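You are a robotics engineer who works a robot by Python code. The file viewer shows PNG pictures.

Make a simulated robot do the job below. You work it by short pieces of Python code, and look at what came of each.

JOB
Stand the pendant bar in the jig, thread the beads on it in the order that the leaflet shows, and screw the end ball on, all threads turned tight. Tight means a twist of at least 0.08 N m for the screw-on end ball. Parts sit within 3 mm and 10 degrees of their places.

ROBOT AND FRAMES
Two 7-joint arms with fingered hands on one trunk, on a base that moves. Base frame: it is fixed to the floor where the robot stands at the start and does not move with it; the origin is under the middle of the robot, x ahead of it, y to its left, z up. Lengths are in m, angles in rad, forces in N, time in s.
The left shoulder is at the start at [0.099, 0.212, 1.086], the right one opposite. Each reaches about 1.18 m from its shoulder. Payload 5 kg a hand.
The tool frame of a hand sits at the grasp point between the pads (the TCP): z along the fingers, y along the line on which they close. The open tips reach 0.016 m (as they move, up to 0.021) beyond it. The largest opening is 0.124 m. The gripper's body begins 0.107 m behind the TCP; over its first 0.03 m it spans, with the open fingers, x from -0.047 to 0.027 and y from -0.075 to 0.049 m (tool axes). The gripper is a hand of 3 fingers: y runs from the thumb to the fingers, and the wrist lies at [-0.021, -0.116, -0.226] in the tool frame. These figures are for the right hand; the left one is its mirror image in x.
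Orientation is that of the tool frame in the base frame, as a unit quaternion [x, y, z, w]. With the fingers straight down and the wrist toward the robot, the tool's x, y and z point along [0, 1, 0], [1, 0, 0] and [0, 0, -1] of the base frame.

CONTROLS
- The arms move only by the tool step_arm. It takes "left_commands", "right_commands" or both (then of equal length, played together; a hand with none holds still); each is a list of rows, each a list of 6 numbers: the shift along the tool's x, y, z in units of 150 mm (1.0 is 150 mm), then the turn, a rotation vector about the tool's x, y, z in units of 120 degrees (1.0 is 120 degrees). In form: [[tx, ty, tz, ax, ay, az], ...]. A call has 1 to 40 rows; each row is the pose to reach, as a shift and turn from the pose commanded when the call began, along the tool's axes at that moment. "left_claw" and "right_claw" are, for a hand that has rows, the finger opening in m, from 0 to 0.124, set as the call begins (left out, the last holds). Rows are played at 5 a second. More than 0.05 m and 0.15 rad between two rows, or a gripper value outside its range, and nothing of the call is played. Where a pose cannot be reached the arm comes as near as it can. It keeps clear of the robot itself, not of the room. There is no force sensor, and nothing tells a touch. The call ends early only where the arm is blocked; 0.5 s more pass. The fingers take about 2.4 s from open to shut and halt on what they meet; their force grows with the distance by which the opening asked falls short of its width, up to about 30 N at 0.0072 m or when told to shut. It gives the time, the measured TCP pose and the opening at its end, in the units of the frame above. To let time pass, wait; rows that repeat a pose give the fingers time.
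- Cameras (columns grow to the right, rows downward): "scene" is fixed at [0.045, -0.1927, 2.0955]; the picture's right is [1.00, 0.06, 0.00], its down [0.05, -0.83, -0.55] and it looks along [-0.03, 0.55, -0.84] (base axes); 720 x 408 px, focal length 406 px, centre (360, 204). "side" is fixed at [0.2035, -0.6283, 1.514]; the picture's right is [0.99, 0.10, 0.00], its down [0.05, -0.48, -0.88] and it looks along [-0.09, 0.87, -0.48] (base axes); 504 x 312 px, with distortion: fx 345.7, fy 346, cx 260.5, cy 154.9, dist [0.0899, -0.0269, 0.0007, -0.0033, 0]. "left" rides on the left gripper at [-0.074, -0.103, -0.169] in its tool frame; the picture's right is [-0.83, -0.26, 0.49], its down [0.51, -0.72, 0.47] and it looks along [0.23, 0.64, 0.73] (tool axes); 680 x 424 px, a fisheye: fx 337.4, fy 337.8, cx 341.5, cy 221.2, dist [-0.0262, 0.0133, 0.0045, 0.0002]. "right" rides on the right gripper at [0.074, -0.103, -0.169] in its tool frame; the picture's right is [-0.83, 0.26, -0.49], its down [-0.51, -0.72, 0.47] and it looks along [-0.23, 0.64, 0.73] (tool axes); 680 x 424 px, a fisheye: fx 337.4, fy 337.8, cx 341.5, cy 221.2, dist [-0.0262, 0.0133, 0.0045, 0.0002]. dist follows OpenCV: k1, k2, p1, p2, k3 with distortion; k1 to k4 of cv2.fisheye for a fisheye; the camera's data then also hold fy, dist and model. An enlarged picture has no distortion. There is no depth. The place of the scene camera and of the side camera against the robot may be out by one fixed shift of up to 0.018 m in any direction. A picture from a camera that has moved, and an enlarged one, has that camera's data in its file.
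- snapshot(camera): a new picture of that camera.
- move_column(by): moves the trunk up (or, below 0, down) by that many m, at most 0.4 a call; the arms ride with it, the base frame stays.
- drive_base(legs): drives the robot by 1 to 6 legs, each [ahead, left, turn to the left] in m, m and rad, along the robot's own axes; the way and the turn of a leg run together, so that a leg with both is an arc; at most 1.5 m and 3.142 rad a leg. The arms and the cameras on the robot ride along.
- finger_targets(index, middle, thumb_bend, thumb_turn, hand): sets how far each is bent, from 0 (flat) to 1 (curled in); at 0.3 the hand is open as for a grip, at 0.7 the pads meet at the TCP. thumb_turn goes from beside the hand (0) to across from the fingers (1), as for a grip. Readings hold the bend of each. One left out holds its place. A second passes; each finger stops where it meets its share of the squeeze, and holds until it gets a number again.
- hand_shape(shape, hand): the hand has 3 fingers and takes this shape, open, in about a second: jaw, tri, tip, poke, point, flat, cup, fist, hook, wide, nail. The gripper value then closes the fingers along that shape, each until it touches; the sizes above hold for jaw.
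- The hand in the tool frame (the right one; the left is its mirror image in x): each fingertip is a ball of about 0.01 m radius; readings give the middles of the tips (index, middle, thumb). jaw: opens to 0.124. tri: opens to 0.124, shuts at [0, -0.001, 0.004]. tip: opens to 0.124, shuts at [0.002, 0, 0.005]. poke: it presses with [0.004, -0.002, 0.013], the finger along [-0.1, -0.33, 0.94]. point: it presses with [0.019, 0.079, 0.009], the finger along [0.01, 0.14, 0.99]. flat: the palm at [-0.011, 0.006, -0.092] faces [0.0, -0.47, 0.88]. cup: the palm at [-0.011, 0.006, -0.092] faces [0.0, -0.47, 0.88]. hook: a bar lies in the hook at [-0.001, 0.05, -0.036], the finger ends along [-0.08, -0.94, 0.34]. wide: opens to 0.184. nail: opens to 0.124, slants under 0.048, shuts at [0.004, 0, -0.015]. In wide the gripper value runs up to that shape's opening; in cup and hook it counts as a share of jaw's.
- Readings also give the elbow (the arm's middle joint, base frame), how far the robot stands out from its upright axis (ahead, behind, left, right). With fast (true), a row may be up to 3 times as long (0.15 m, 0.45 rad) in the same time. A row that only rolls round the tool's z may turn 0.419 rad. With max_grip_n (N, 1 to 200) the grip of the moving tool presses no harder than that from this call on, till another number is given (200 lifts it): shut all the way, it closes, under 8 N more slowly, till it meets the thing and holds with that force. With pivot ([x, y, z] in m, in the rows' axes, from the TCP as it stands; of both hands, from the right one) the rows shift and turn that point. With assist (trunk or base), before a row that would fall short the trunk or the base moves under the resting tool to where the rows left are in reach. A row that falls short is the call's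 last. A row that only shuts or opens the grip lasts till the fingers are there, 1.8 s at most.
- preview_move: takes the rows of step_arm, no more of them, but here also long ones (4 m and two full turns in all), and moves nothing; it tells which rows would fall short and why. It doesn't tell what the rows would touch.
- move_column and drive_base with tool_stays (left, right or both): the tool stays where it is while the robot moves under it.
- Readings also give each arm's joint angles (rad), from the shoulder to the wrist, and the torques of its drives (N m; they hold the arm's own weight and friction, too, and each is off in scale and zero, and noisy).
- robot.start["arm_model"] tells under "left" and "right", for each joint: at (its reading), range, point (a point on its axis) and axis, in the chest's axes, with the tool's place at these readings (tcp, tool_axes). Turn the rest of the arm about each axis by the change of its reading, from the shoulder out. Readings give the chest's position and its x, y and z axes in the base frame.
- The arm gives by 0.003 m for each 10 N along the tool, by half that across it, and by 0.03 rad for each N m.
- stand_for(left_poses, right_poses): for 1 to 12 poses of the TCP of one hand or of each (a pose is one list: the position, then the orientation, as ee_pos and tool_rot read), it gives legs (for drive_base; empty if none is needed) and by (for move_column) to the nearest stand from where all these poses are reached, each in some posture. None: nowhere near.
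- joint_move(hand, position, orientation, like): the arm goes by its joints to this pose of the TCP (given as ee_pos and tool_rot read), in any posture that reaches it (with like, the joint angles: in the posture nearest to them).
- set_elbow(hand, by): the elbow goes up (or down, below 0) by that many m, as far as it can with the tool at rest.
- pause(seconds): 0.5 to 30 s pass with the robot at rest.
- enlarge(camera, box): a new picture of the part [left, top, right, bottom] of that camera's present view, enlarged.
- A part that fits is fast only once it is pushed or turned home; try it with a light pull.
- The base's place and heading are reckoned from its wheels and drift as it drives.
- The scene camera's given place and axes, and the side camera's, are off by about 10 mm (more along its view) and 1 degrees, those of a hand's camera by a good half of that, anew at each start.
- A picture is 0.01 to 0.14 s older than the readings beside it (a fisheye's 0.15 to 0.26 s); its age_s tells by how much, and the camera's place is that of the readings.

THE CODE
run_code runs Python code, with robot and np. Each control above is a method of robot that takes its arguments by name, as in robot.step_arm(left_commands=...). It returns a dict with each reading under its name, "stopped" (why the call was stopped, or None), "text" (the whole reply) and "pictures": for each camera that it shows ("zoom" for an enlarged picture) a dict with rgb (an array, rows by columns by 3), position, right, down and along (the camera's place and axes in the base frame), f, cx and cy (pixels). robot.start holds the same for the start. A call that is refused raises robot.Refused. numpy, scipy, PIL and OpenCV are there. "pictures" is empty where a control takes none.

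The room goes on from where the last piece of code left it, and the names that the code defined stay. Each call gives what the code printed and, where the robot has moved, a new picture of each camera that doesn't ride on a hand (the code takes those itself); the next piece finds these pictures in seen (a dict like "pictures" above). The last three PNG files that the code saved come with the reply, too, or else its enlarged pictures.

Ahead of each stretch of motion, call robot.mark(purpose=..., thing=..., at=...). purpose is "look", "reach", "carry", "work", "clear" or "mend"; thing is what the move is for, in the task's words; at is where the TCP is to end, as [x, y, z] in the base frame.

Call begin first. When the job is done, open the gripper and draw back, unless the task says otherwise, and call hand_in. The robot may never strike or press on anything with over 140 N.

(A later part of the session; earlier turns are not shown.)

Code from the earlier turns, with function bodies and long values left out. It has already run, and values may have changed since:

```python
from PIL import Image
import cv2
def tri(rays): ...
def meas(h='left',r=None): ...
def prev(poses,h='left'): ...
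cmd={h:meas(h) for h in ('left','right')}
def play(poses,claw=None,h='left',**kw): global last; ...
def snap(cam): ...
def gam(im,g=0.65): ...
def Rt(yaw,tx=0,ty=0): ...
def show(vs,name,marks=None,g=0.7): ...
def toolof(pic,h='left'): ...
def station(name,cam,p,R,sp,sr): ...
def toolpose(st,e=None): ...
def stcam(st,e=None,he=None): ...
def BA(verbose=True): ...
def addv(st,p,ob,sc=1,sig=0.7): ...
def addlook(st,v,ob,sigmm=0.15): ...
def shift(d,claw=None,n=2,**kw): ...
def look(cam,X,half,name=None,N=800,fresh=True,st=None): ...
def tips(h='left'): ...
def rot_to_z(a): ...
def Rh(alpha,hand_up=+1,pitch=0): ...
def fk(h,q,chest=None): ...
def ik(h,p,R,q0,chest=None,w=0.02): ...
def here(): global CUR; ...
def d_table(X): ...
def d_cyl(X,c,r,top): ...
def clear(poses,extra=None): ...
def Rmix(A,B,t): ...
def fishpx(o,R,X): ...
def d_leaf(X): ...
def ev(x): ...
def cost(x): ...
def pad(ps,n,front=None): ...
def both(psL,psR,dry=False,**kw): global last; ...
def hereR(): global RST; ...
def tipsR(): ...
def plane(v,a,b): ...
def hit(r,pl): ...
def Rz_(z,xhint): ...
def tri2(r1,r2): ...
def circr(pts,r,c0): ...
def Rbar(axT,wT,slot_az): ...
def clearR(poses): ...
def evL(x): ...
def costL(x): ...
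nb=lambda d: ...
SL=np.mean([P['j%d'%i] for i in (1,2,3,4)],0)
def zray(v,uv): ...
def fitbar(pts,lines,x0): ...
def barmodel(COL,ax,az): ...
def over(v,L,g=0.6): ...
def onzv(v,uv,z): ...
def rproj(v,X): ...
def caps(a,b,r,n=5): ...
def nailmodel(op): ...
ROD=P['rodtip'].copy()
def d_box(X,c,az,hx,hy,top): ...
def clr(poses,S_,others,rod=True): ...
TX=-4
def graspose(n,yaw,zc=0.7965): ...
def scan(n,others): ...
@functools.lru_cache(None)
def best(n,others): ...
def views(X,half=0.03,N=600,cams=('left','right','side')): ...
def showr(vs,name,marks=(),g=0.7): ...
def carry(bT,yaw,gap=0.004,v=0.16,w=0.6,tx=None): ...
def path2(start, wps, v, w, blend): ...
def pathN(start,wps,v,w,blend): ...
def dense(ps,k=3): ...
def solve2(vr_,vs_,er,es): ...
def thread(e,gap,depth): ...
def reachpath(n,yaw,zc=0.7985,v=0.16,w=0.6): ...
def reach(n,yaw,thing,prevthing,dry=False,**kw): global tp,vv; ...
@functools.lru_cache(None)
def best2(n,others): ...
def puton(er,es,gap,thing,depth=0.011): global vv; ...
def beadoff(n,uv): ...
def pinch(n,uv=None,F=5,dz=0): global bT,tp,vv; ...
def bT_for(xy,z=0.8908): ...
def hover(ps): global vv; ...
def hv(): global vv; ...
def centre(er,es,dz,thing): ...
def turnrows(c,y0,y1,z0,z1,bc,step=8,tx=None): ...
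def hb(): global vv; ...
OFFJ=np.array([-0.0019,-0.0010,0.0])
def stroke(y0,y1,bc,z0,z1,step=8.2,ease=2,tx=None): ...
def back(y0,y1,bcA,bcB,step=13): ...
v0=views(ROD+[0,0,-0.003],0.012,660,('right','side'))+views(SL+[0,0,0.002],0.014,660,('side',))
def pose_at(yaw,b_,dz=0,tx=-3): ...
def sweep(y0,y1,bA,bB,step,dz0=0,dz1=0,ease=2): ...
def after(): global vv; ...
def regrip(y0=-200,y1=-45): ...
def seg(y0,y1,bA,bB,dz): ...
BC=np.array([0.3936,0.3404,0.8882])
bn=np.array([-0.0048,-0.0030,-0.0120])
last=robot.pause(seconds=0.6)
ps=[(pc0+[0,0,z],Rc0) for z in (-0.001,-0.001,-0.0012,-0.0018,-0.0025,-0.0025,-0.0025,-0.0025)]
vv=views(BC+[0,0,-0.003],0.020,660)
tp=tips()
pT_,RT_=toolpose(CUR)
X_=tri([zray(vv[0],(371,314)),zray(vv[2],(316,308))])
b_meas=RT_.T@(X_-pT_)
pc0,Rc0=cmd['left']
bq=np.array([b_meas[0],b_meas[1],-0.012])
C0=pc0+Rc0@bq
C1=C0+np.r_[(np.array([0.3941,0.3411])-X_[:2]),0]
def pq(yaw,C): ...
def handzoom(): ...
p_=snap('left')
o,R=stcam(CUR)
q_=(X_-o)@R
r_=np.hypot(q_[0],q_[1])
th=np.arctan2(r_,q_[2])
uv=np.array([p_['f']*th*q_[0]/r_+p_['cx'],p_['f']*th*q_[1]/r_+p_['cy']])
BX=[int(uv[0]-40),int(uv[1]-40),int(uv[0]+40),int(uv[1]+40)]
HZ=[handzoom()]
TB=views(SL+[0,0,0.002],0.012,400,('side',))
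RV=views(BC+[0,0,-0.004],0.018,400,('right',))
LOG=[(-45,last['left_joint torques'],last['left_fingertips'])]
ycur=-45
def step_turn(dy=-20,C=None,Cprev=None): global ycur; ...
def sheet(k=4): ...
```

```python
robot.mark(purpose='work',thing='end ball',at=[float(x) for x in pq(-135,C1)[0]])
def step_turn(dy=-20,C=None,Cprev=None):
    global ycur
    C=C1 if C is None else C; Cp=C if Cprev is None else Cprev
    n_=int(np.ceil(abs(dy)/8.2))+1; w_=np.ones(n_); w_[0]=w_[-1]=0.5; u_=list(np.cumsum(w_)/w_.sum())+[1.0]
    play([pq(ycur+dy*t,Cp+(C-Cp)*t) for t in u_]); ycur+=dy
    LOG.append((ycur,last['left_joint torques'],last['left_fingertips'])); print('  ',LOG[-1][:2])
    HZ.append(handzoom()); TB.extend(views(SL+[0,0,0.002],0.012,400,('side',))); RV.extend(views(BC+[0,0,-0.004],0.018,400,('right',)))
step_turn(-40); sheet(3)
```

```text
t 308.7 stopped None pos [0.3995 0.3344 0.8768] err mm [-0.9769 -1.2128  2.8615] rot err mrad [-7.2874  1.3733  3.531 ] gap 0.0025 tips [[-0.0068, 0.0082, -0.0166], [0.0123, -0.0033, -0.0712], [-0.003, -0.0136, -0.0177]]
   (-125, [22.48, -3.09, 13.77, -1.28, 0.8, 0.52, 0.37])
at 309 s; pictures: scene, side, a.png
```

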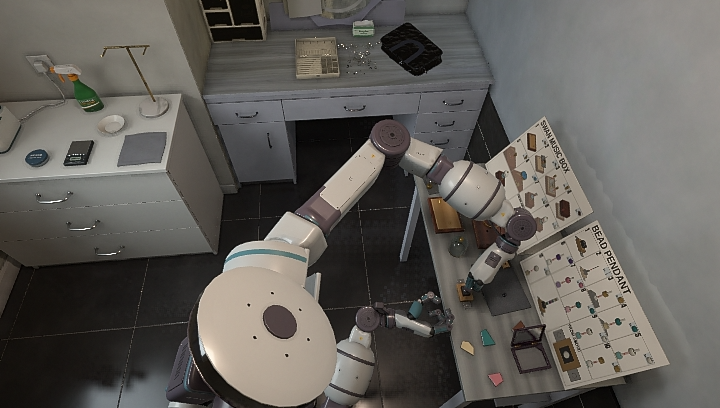

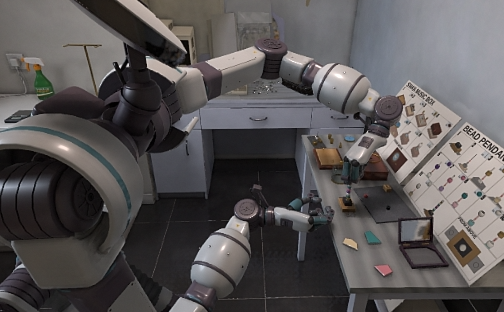

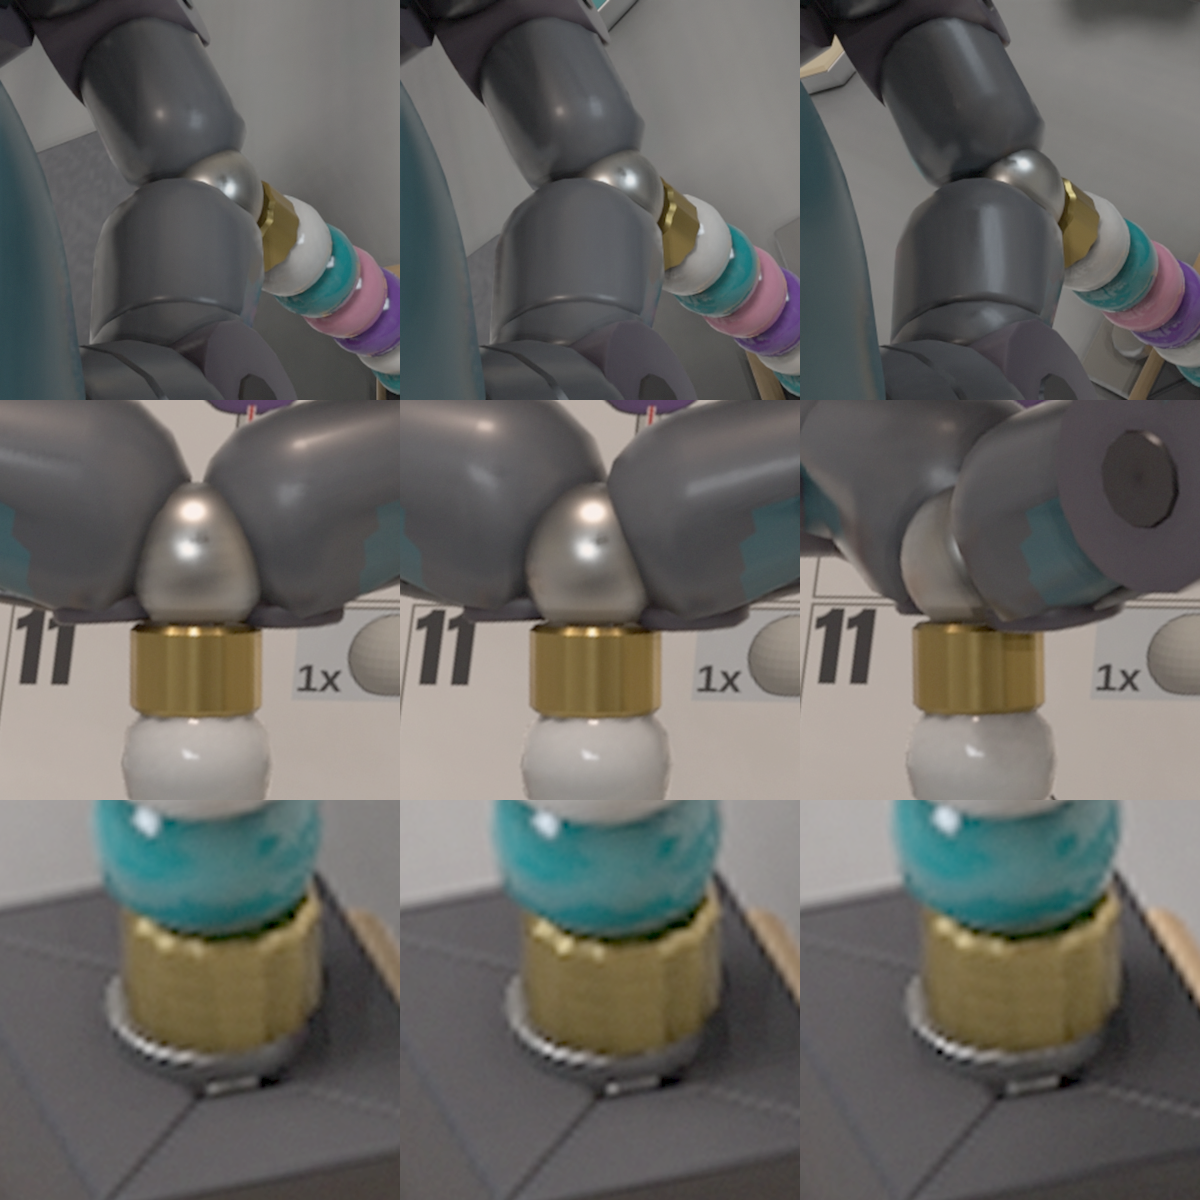

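```python
robot.mark(purpose='work',thing='end ball',at=[float(x) for x in pq(-160,C1)[0]])
step_turn(-35); sheet(3)
```

```text
t 310.5 stopped None pos [0.3942 0.3326 0.8756] err mm [-1.8582 -1.9024  1.6615] rot err mrad [-0.763   0.4256 -1.9969] gap 0.0025 tips [[-0.0067, 0.0072, -0.016], [0.0123, -0.0033, -0.0712], [-0.003, -0.0136, -0.0177]]
   (-160, [25.01, -2.09, 11.68, -1.16, 0.41, 0.84, 0.51])
at 310 s; pictures: scene, side, a.png
```

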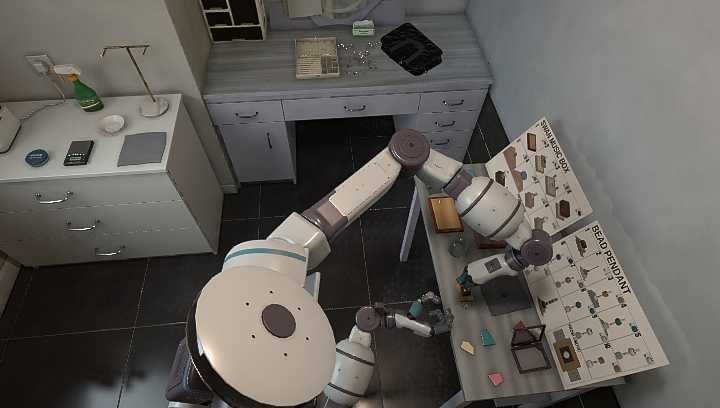

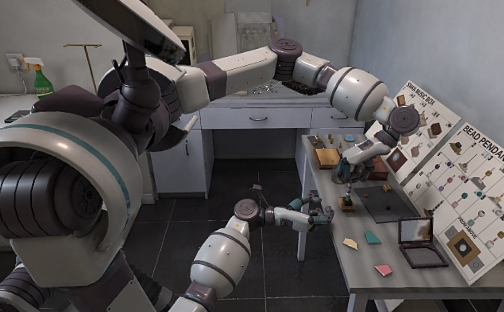

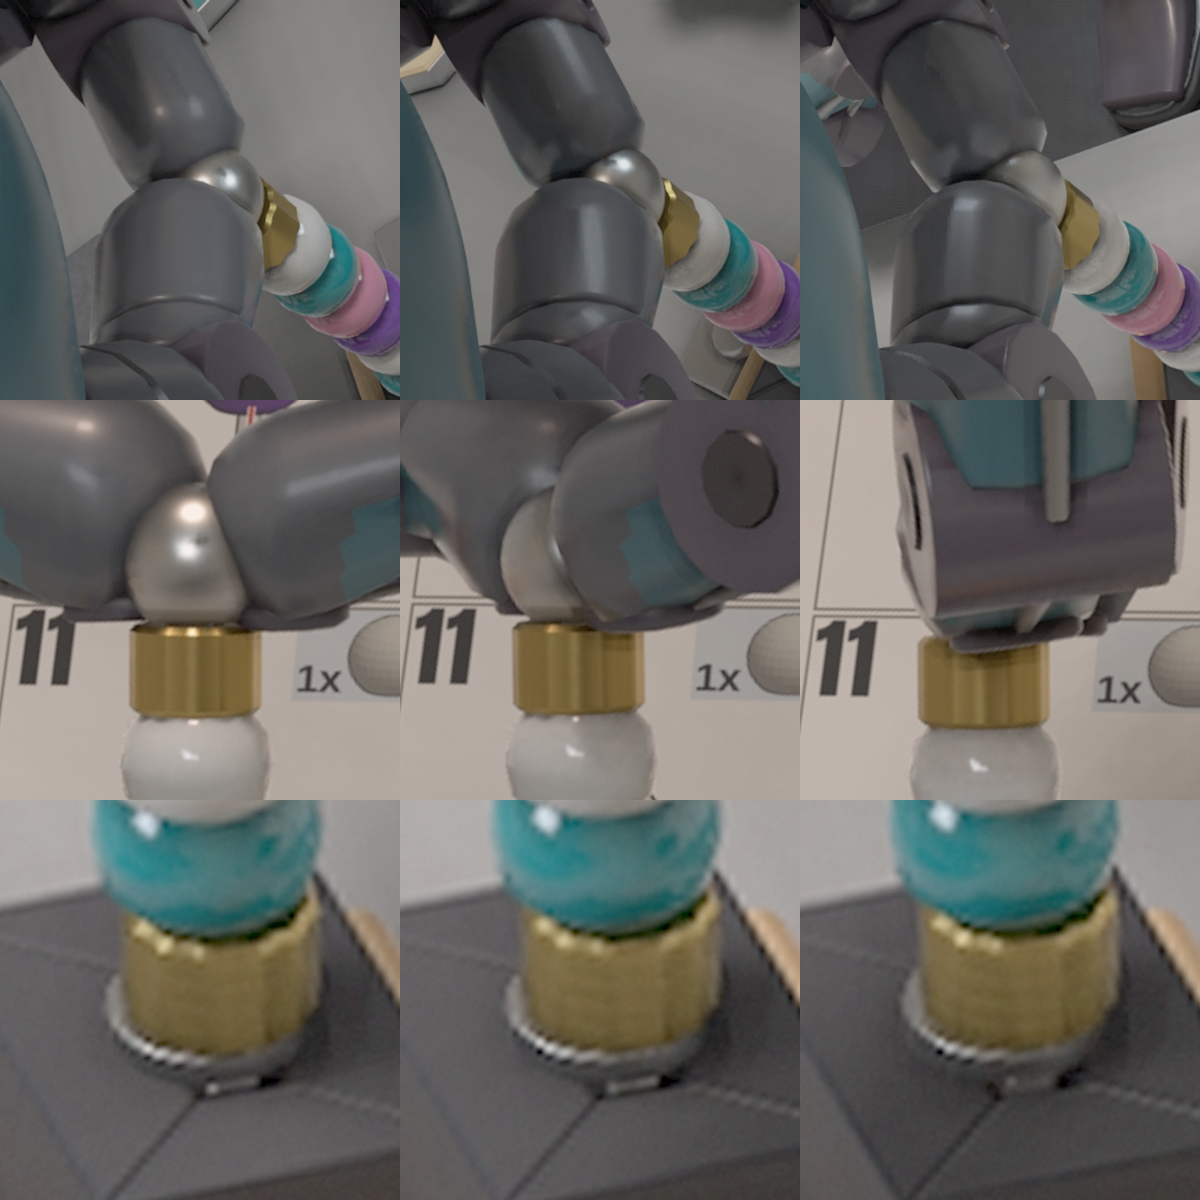

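```python
robot.mark(purpose='work',thing='end ball',at=[float(x) for x in pq(-180,C1)[0]])
step_turn(-20); sheet(3)
showr(views(SL+[0,0,0.002],0.012,600,('right','side')),'b.png',[],g=0.5)
```

```text
t 312.0 stopped None pos [0.3928 0.3338 0.8754] err mm [-0.6987 -1.3118  1.4615] rot err mrad [-4.2381 -0.534   0.148 ] gap 0.002 tips [[-0.0067, 0.0072, -0.016], [0.0123, -0.0033, -0.0712], [-0.003, -0.0136, -0.0177]]
   (-180, [24.67, -2.01, 11.37, -1.24, 0.1, 0.32, 0.42])
at 312 s; pictures: scene, side, a.png, b.png
```

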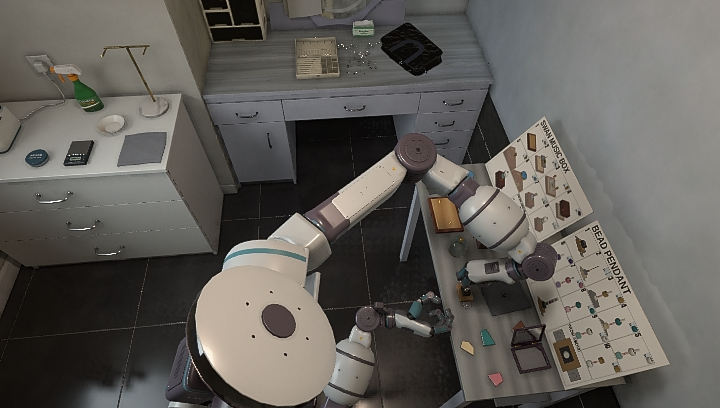

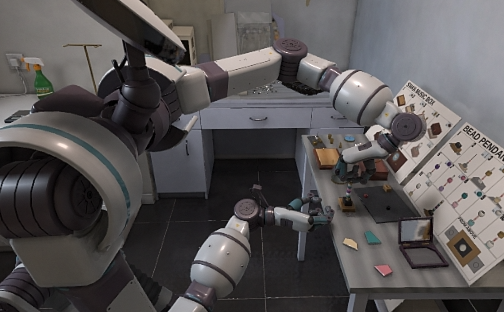

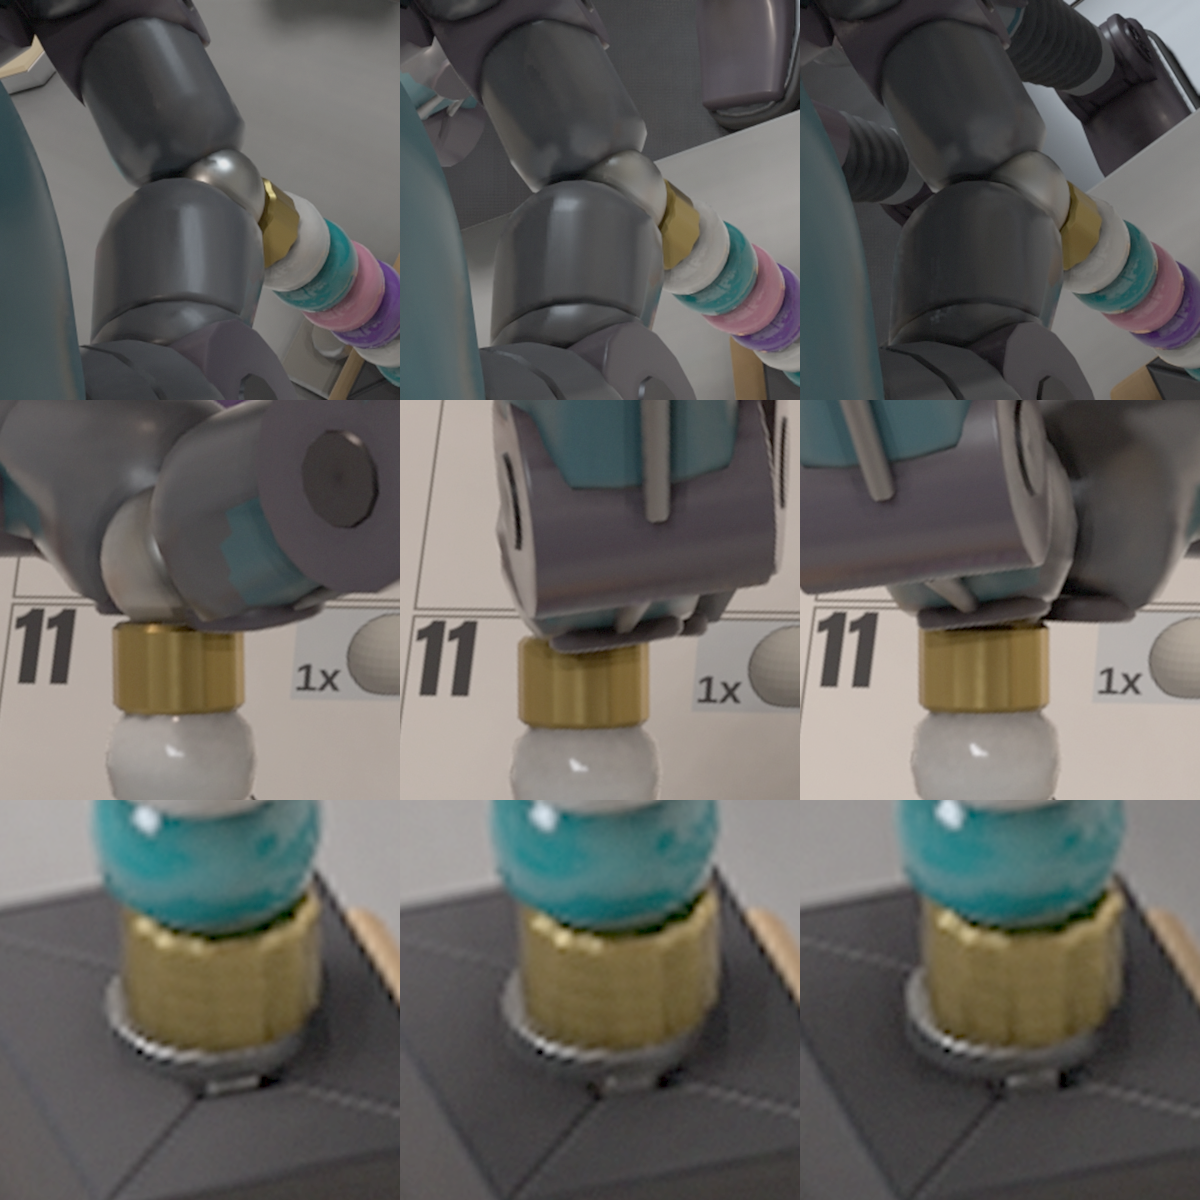

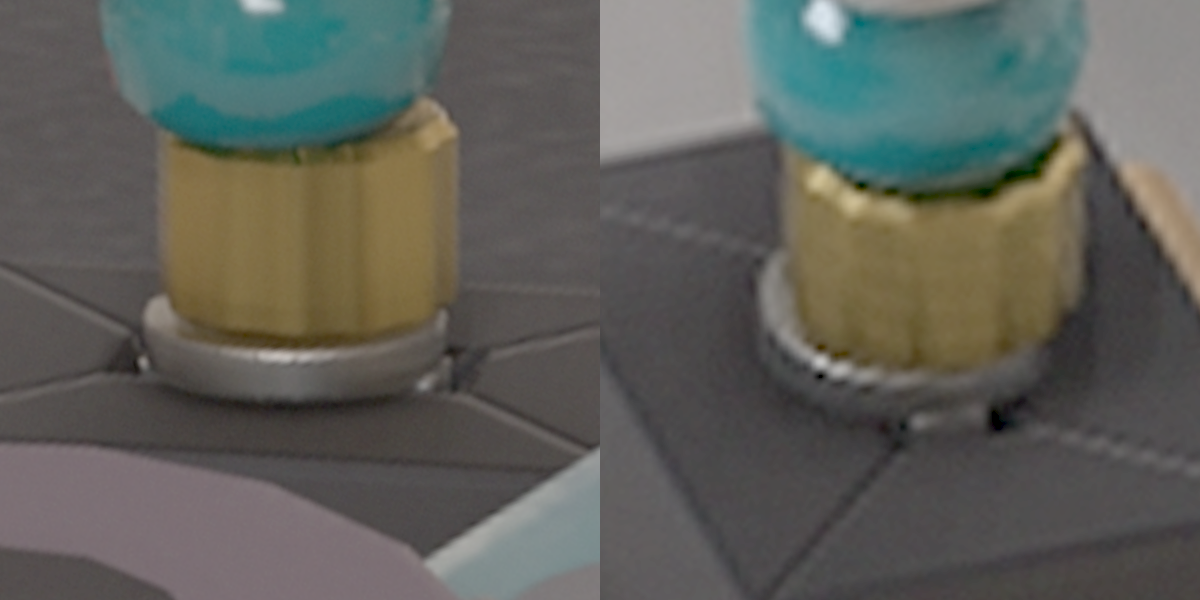

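```python
robot.mark(purpose='work',thing='end ball',at=[float(x) for x in pq(-202,C1)[0]])
print(prev([pq(-190,C1),pq(-202,C1)])['text'].split('\n')[0])
step_turn(-22); sheet(3)
Image.fromarray(np.hstack([cv2.resize(gam(h,0.55),(640,640)) for h in (HZ[0],HZ[2],HZ[-1])])).save('b.png')
```

```text
every row is in reach
t 313.2 stopped None pos [0.3897 0.3346 0.8767] err mm [-1.4131 -2.1449  2.7615] rot err mrad [-3.2658  1.4482 -1.8126] gap 0.0025 tips [[-0.0067, 0.0072, -0.016], [0.0123, -0.0033, -0.0712], [-0.002, -0.0138, -0.018]]
   (-202, [24.88, -3.6, 10.97, -2.72, 0.24, 0.61, 0.48])
at 313 s; pictures: scene, side, a.png, b.png
```

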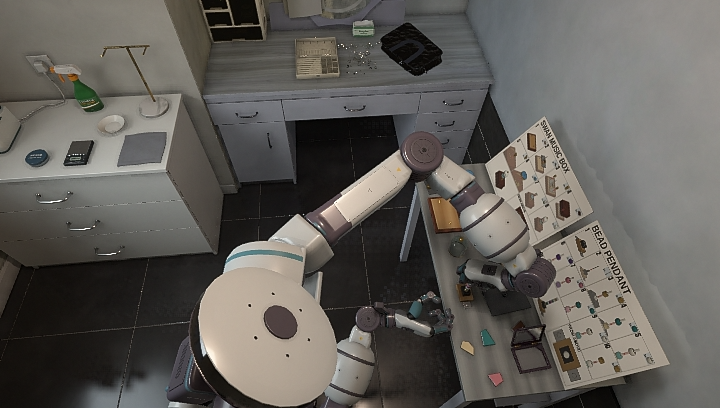

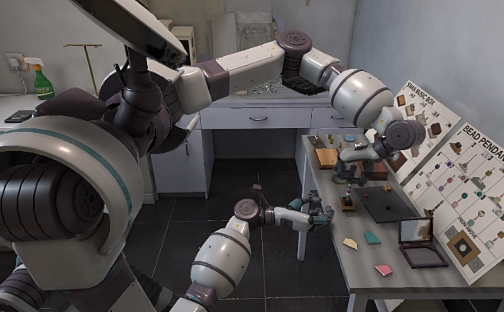

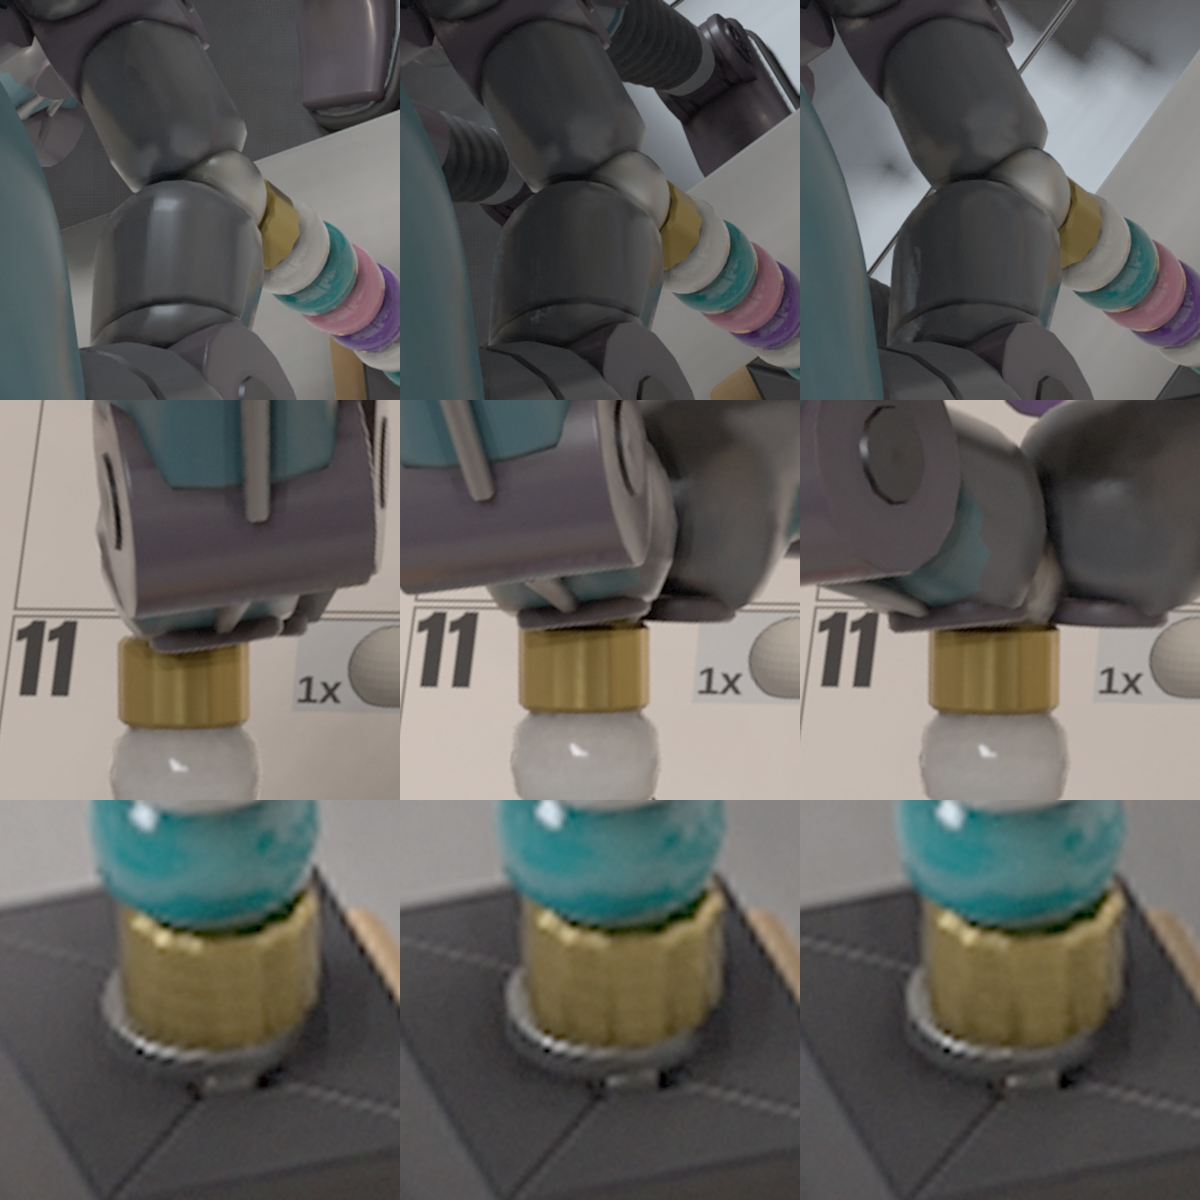

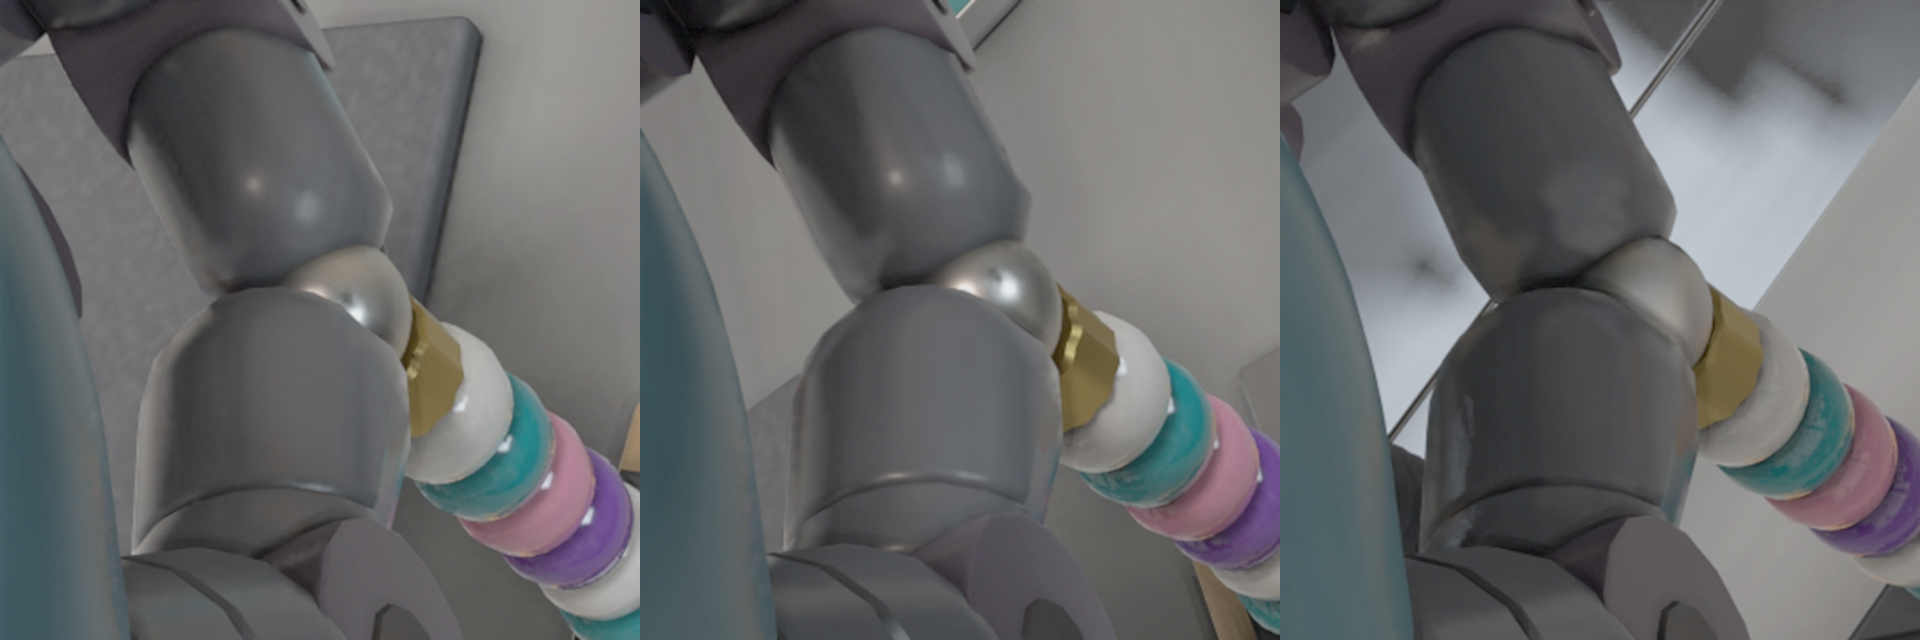

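```python
pc0,Rc0=cmd['left']
robot.mark(purpose='reach',thing='end ball',at=[float(x) for x in pose_at(-45,bn,0,-4)[0]])
play([(pc0+[0,0,0.001],Rc0)]+[(pc0+[0,0,0.002],Rc0)]*3,claw=0.03); print(last['left_joint torques'])
bnow=cmd['left'][1].T@(BC-OFFJ-cmd['left'][0]); print(bnow*1000)
bn2=np.array([-0.0045,-0.0030,-0.0148])
n_=17; w_=np.ones(n_); w_[0]=w_[-1]=1/4; w_[1]=w_[-2]=2/4; w_[2]=w_[-3]=3/4; u_=np.cumsum(w_)/w_.sum()
ps=[pose_at(-202+157*t,bnow+(bn2-bnow)*t,0,-4) for t in u_]
t=prev(ps)['text']; print(len(ps),t.split('\n')[0], last['left_finger_gap'])
if 'every row' in t:
    play(ps+[ps[-1]]*3,fast=True); print(last['left_joint torques'])
    here()
    vv=views(BC+[0,0,-0.002],0.024,660); tp=tips(); showr(vv,'a.png',[BC,tp[0],tp[2]])
    vg5=views(ROD+[0,0,-0.003],0.012,660,('right',)); showr([v0[0]]+vg5,'b.png',[])
```

```text
t 314.5 stopped None pos [0.3896 0.3347 0.8745] err mm [-1.5131 -2.0449 -1.4385] rot err mrad [-3.2658  1.4482 -1.8126] gap 0.0335 tips [[-0.0049, 0.025, -0.015], [0.0123, -0.0052, -0.0606], [-0.0027, -0.0277, -0.0174]]
[28.35, -2.18, 14.25, -2.41, 0.56, 1.53, 0.69]
[ -5.9595  -1.4627 -12.3937]
17 every row is in reach 0.0335
t 318.6 stopped None pos [0.4004 0.3394 0.8724] err mm [-1.1281 -2.3358 -1.2453] rot err mrad [-7.1016 -2.3576 -5.1717] gap 0.0317 tips [[-0.0046, 0.0259, -0.0152], [0.0126, -0.0047, -0.0572], [-0.0035, -0.0267, -0.0165]]
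[16.44, -8.39, 16.46, -0.12, 0.61, -0.87, 0.54]
L88 tool at [0.3996 0.3404 0.8736] read-cmd [-1.7828 -2.2199 -0.4734]
at 319 s; pictures: scene, side, a.png, b.png
```

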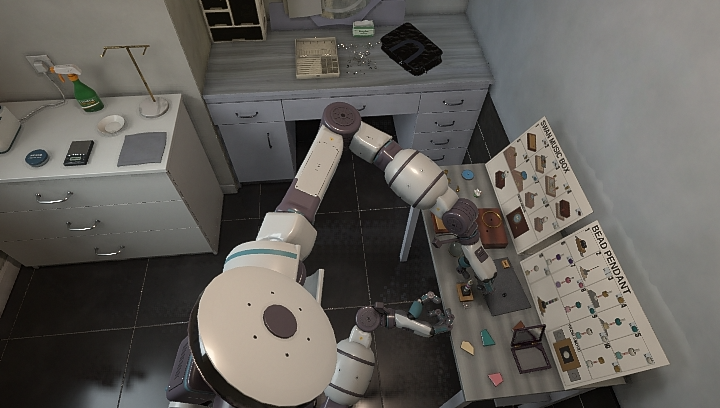

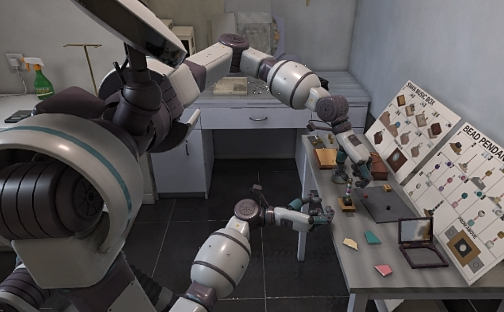

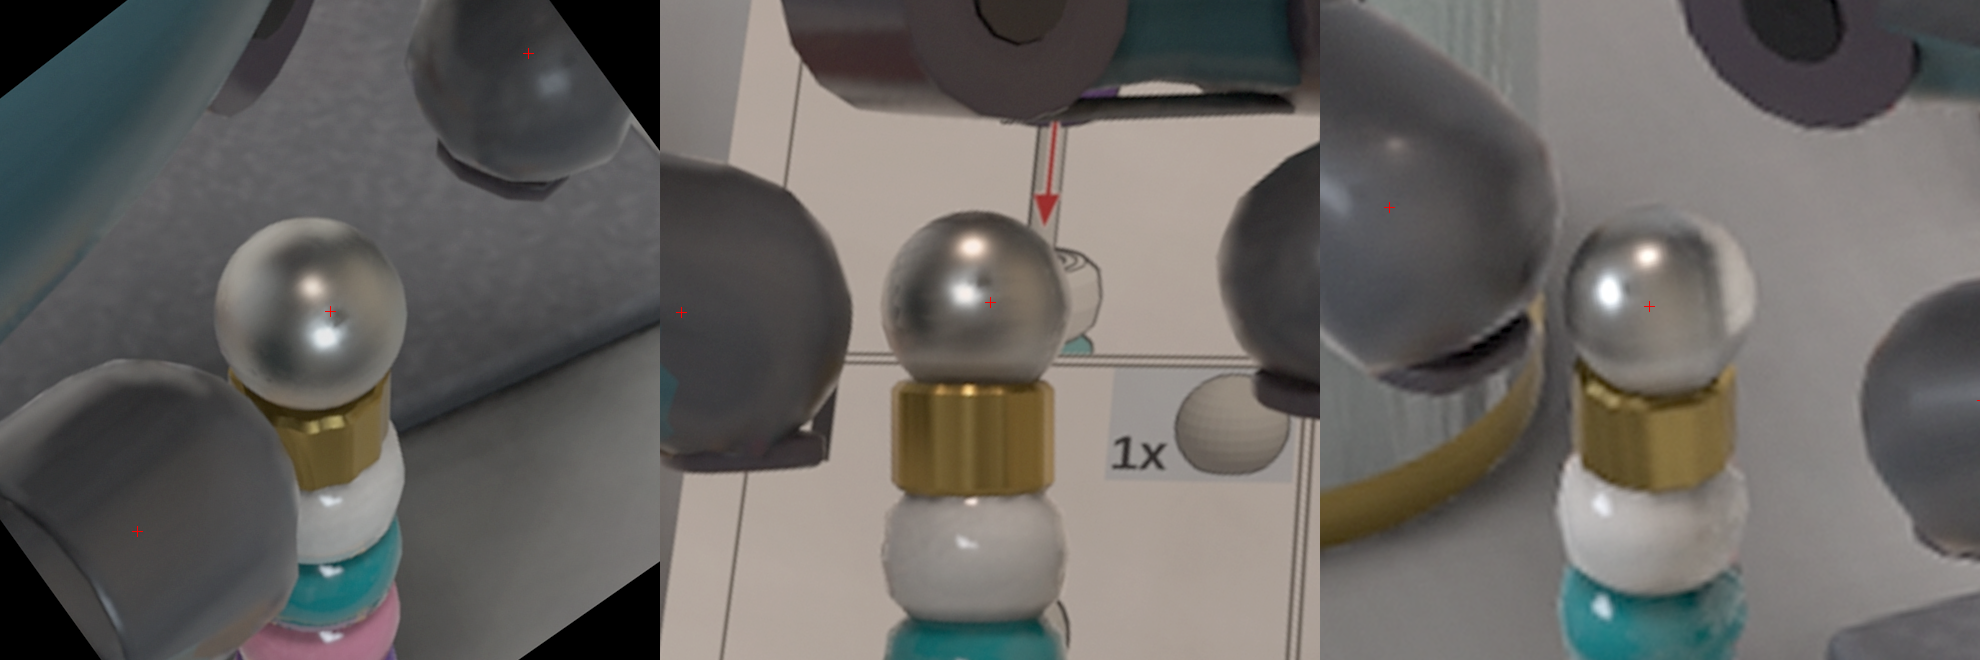

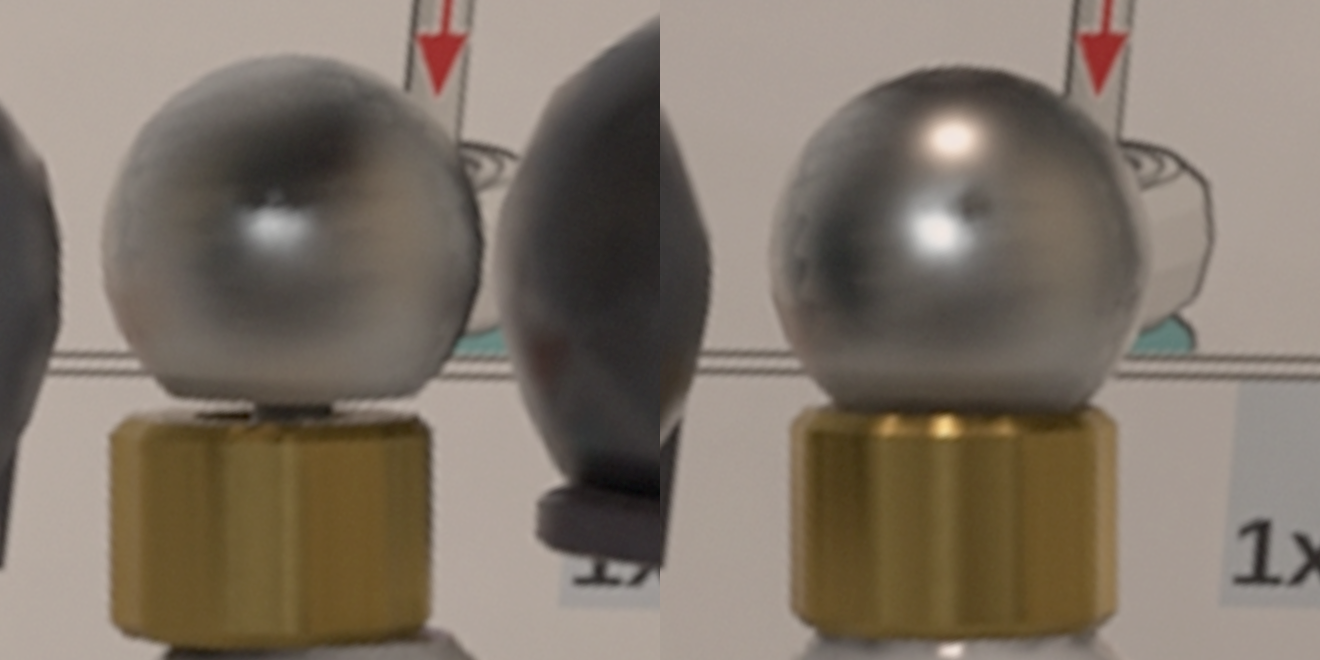

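```python
showr(views(ROD+[0,0,-0.018],0.026,900,('right',))+views(ROD+[0,0,-0.055],0.026,900,('right',)),'a.png',[])
showr(views(ROD+[0,0,-0.018],0.026,800,('side',))+views(ROD+[0,0,-0.055],0.026,800,('side',)),'b.png',[])
```

```text
at 319 s; pictures: a.png, b.png
```

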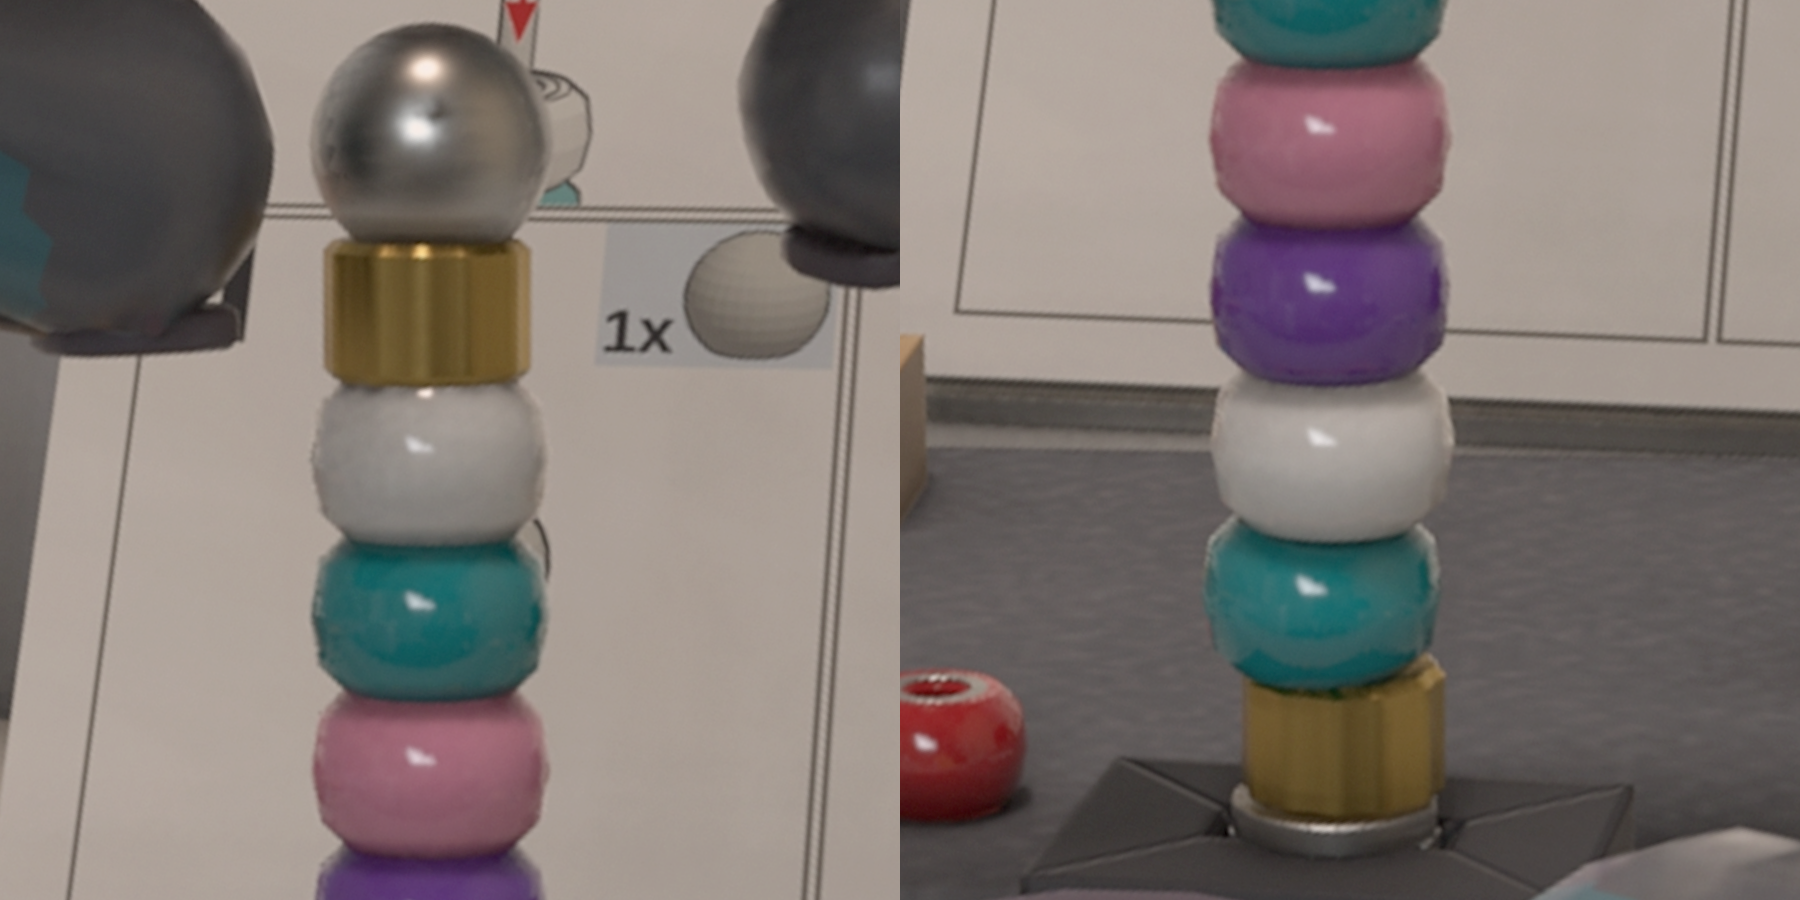

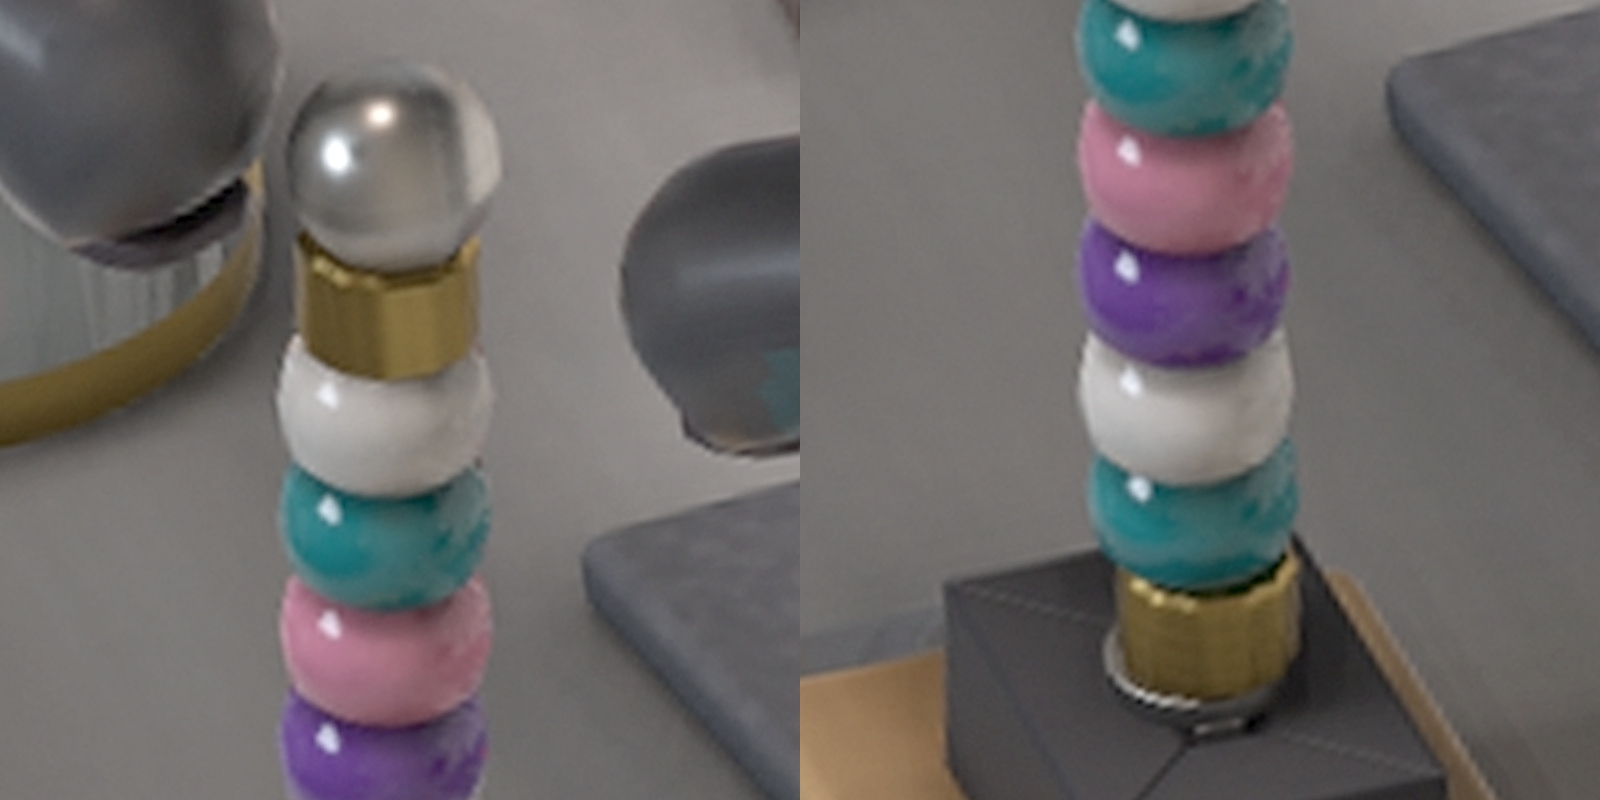

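```python
pc0,Rc0=cmd['left']
p1=np.r_[pc0[:2]+[-0.0011,0.0013],0.8757]
robot.mark(purpose='work',thing='end ball',at=[float(x) for x in p1])
play([(p1,Rc0)]*2)
ps=[(p1+[0,0,z],Rc0) for z in (0,0,-0.0004,-0.001,-0.0018,-0.0018,-0.0018,-0.0018)]
play(ps,claw=0.0,max_grip_n=22); print(last['left_joint torques'],last['left_bend'])
here()
vv=views(BC+[0,0,-0.003],0.020,660); tp=tips(); showr(vv,'a.png',[tp[0],tp[2]])
showr(views(SL+[0,0,0.002],0.014,500,('right','side')),'b.png',[])
```

```text
t 319.2 stopped None pos [0.399  0.3422 0.8757] err mm [-1.4281 -0.8358  0.    ] rot err mrad [-7.1016 -2.3576 -5.1717] gap 0.0317 tips [[-0.0046, 0.0259, -0.0152], [0.0126, -0.0047, -0.0572], [-0.0035, -0.0267, -0.0165]]
t 322.7 stopped None pos [0.3957 0.3397 0.8761] err mm [-4.7281 -3.3358  2.2   ] rot err mrad [ 3.6357 -2.1613 -3.0614] gap 0.0 tips [[-0.0072, 0.0027, -0.0166], [0.0126, -0.0028, -0.072], [0.0, -0.0077, -0.0184]]
[17.09, -6.3, 16.1, -5.67, -1.81, -1.4, 0.15] [0.77, 1.0, 0.54, 1.0]
L89 tool at [0.3967 0.3412 0.8752] read-cmd [-5.5152 -3.1298  2.3518]
at 323 s; pictures: scene, side, a.png, b.png
```

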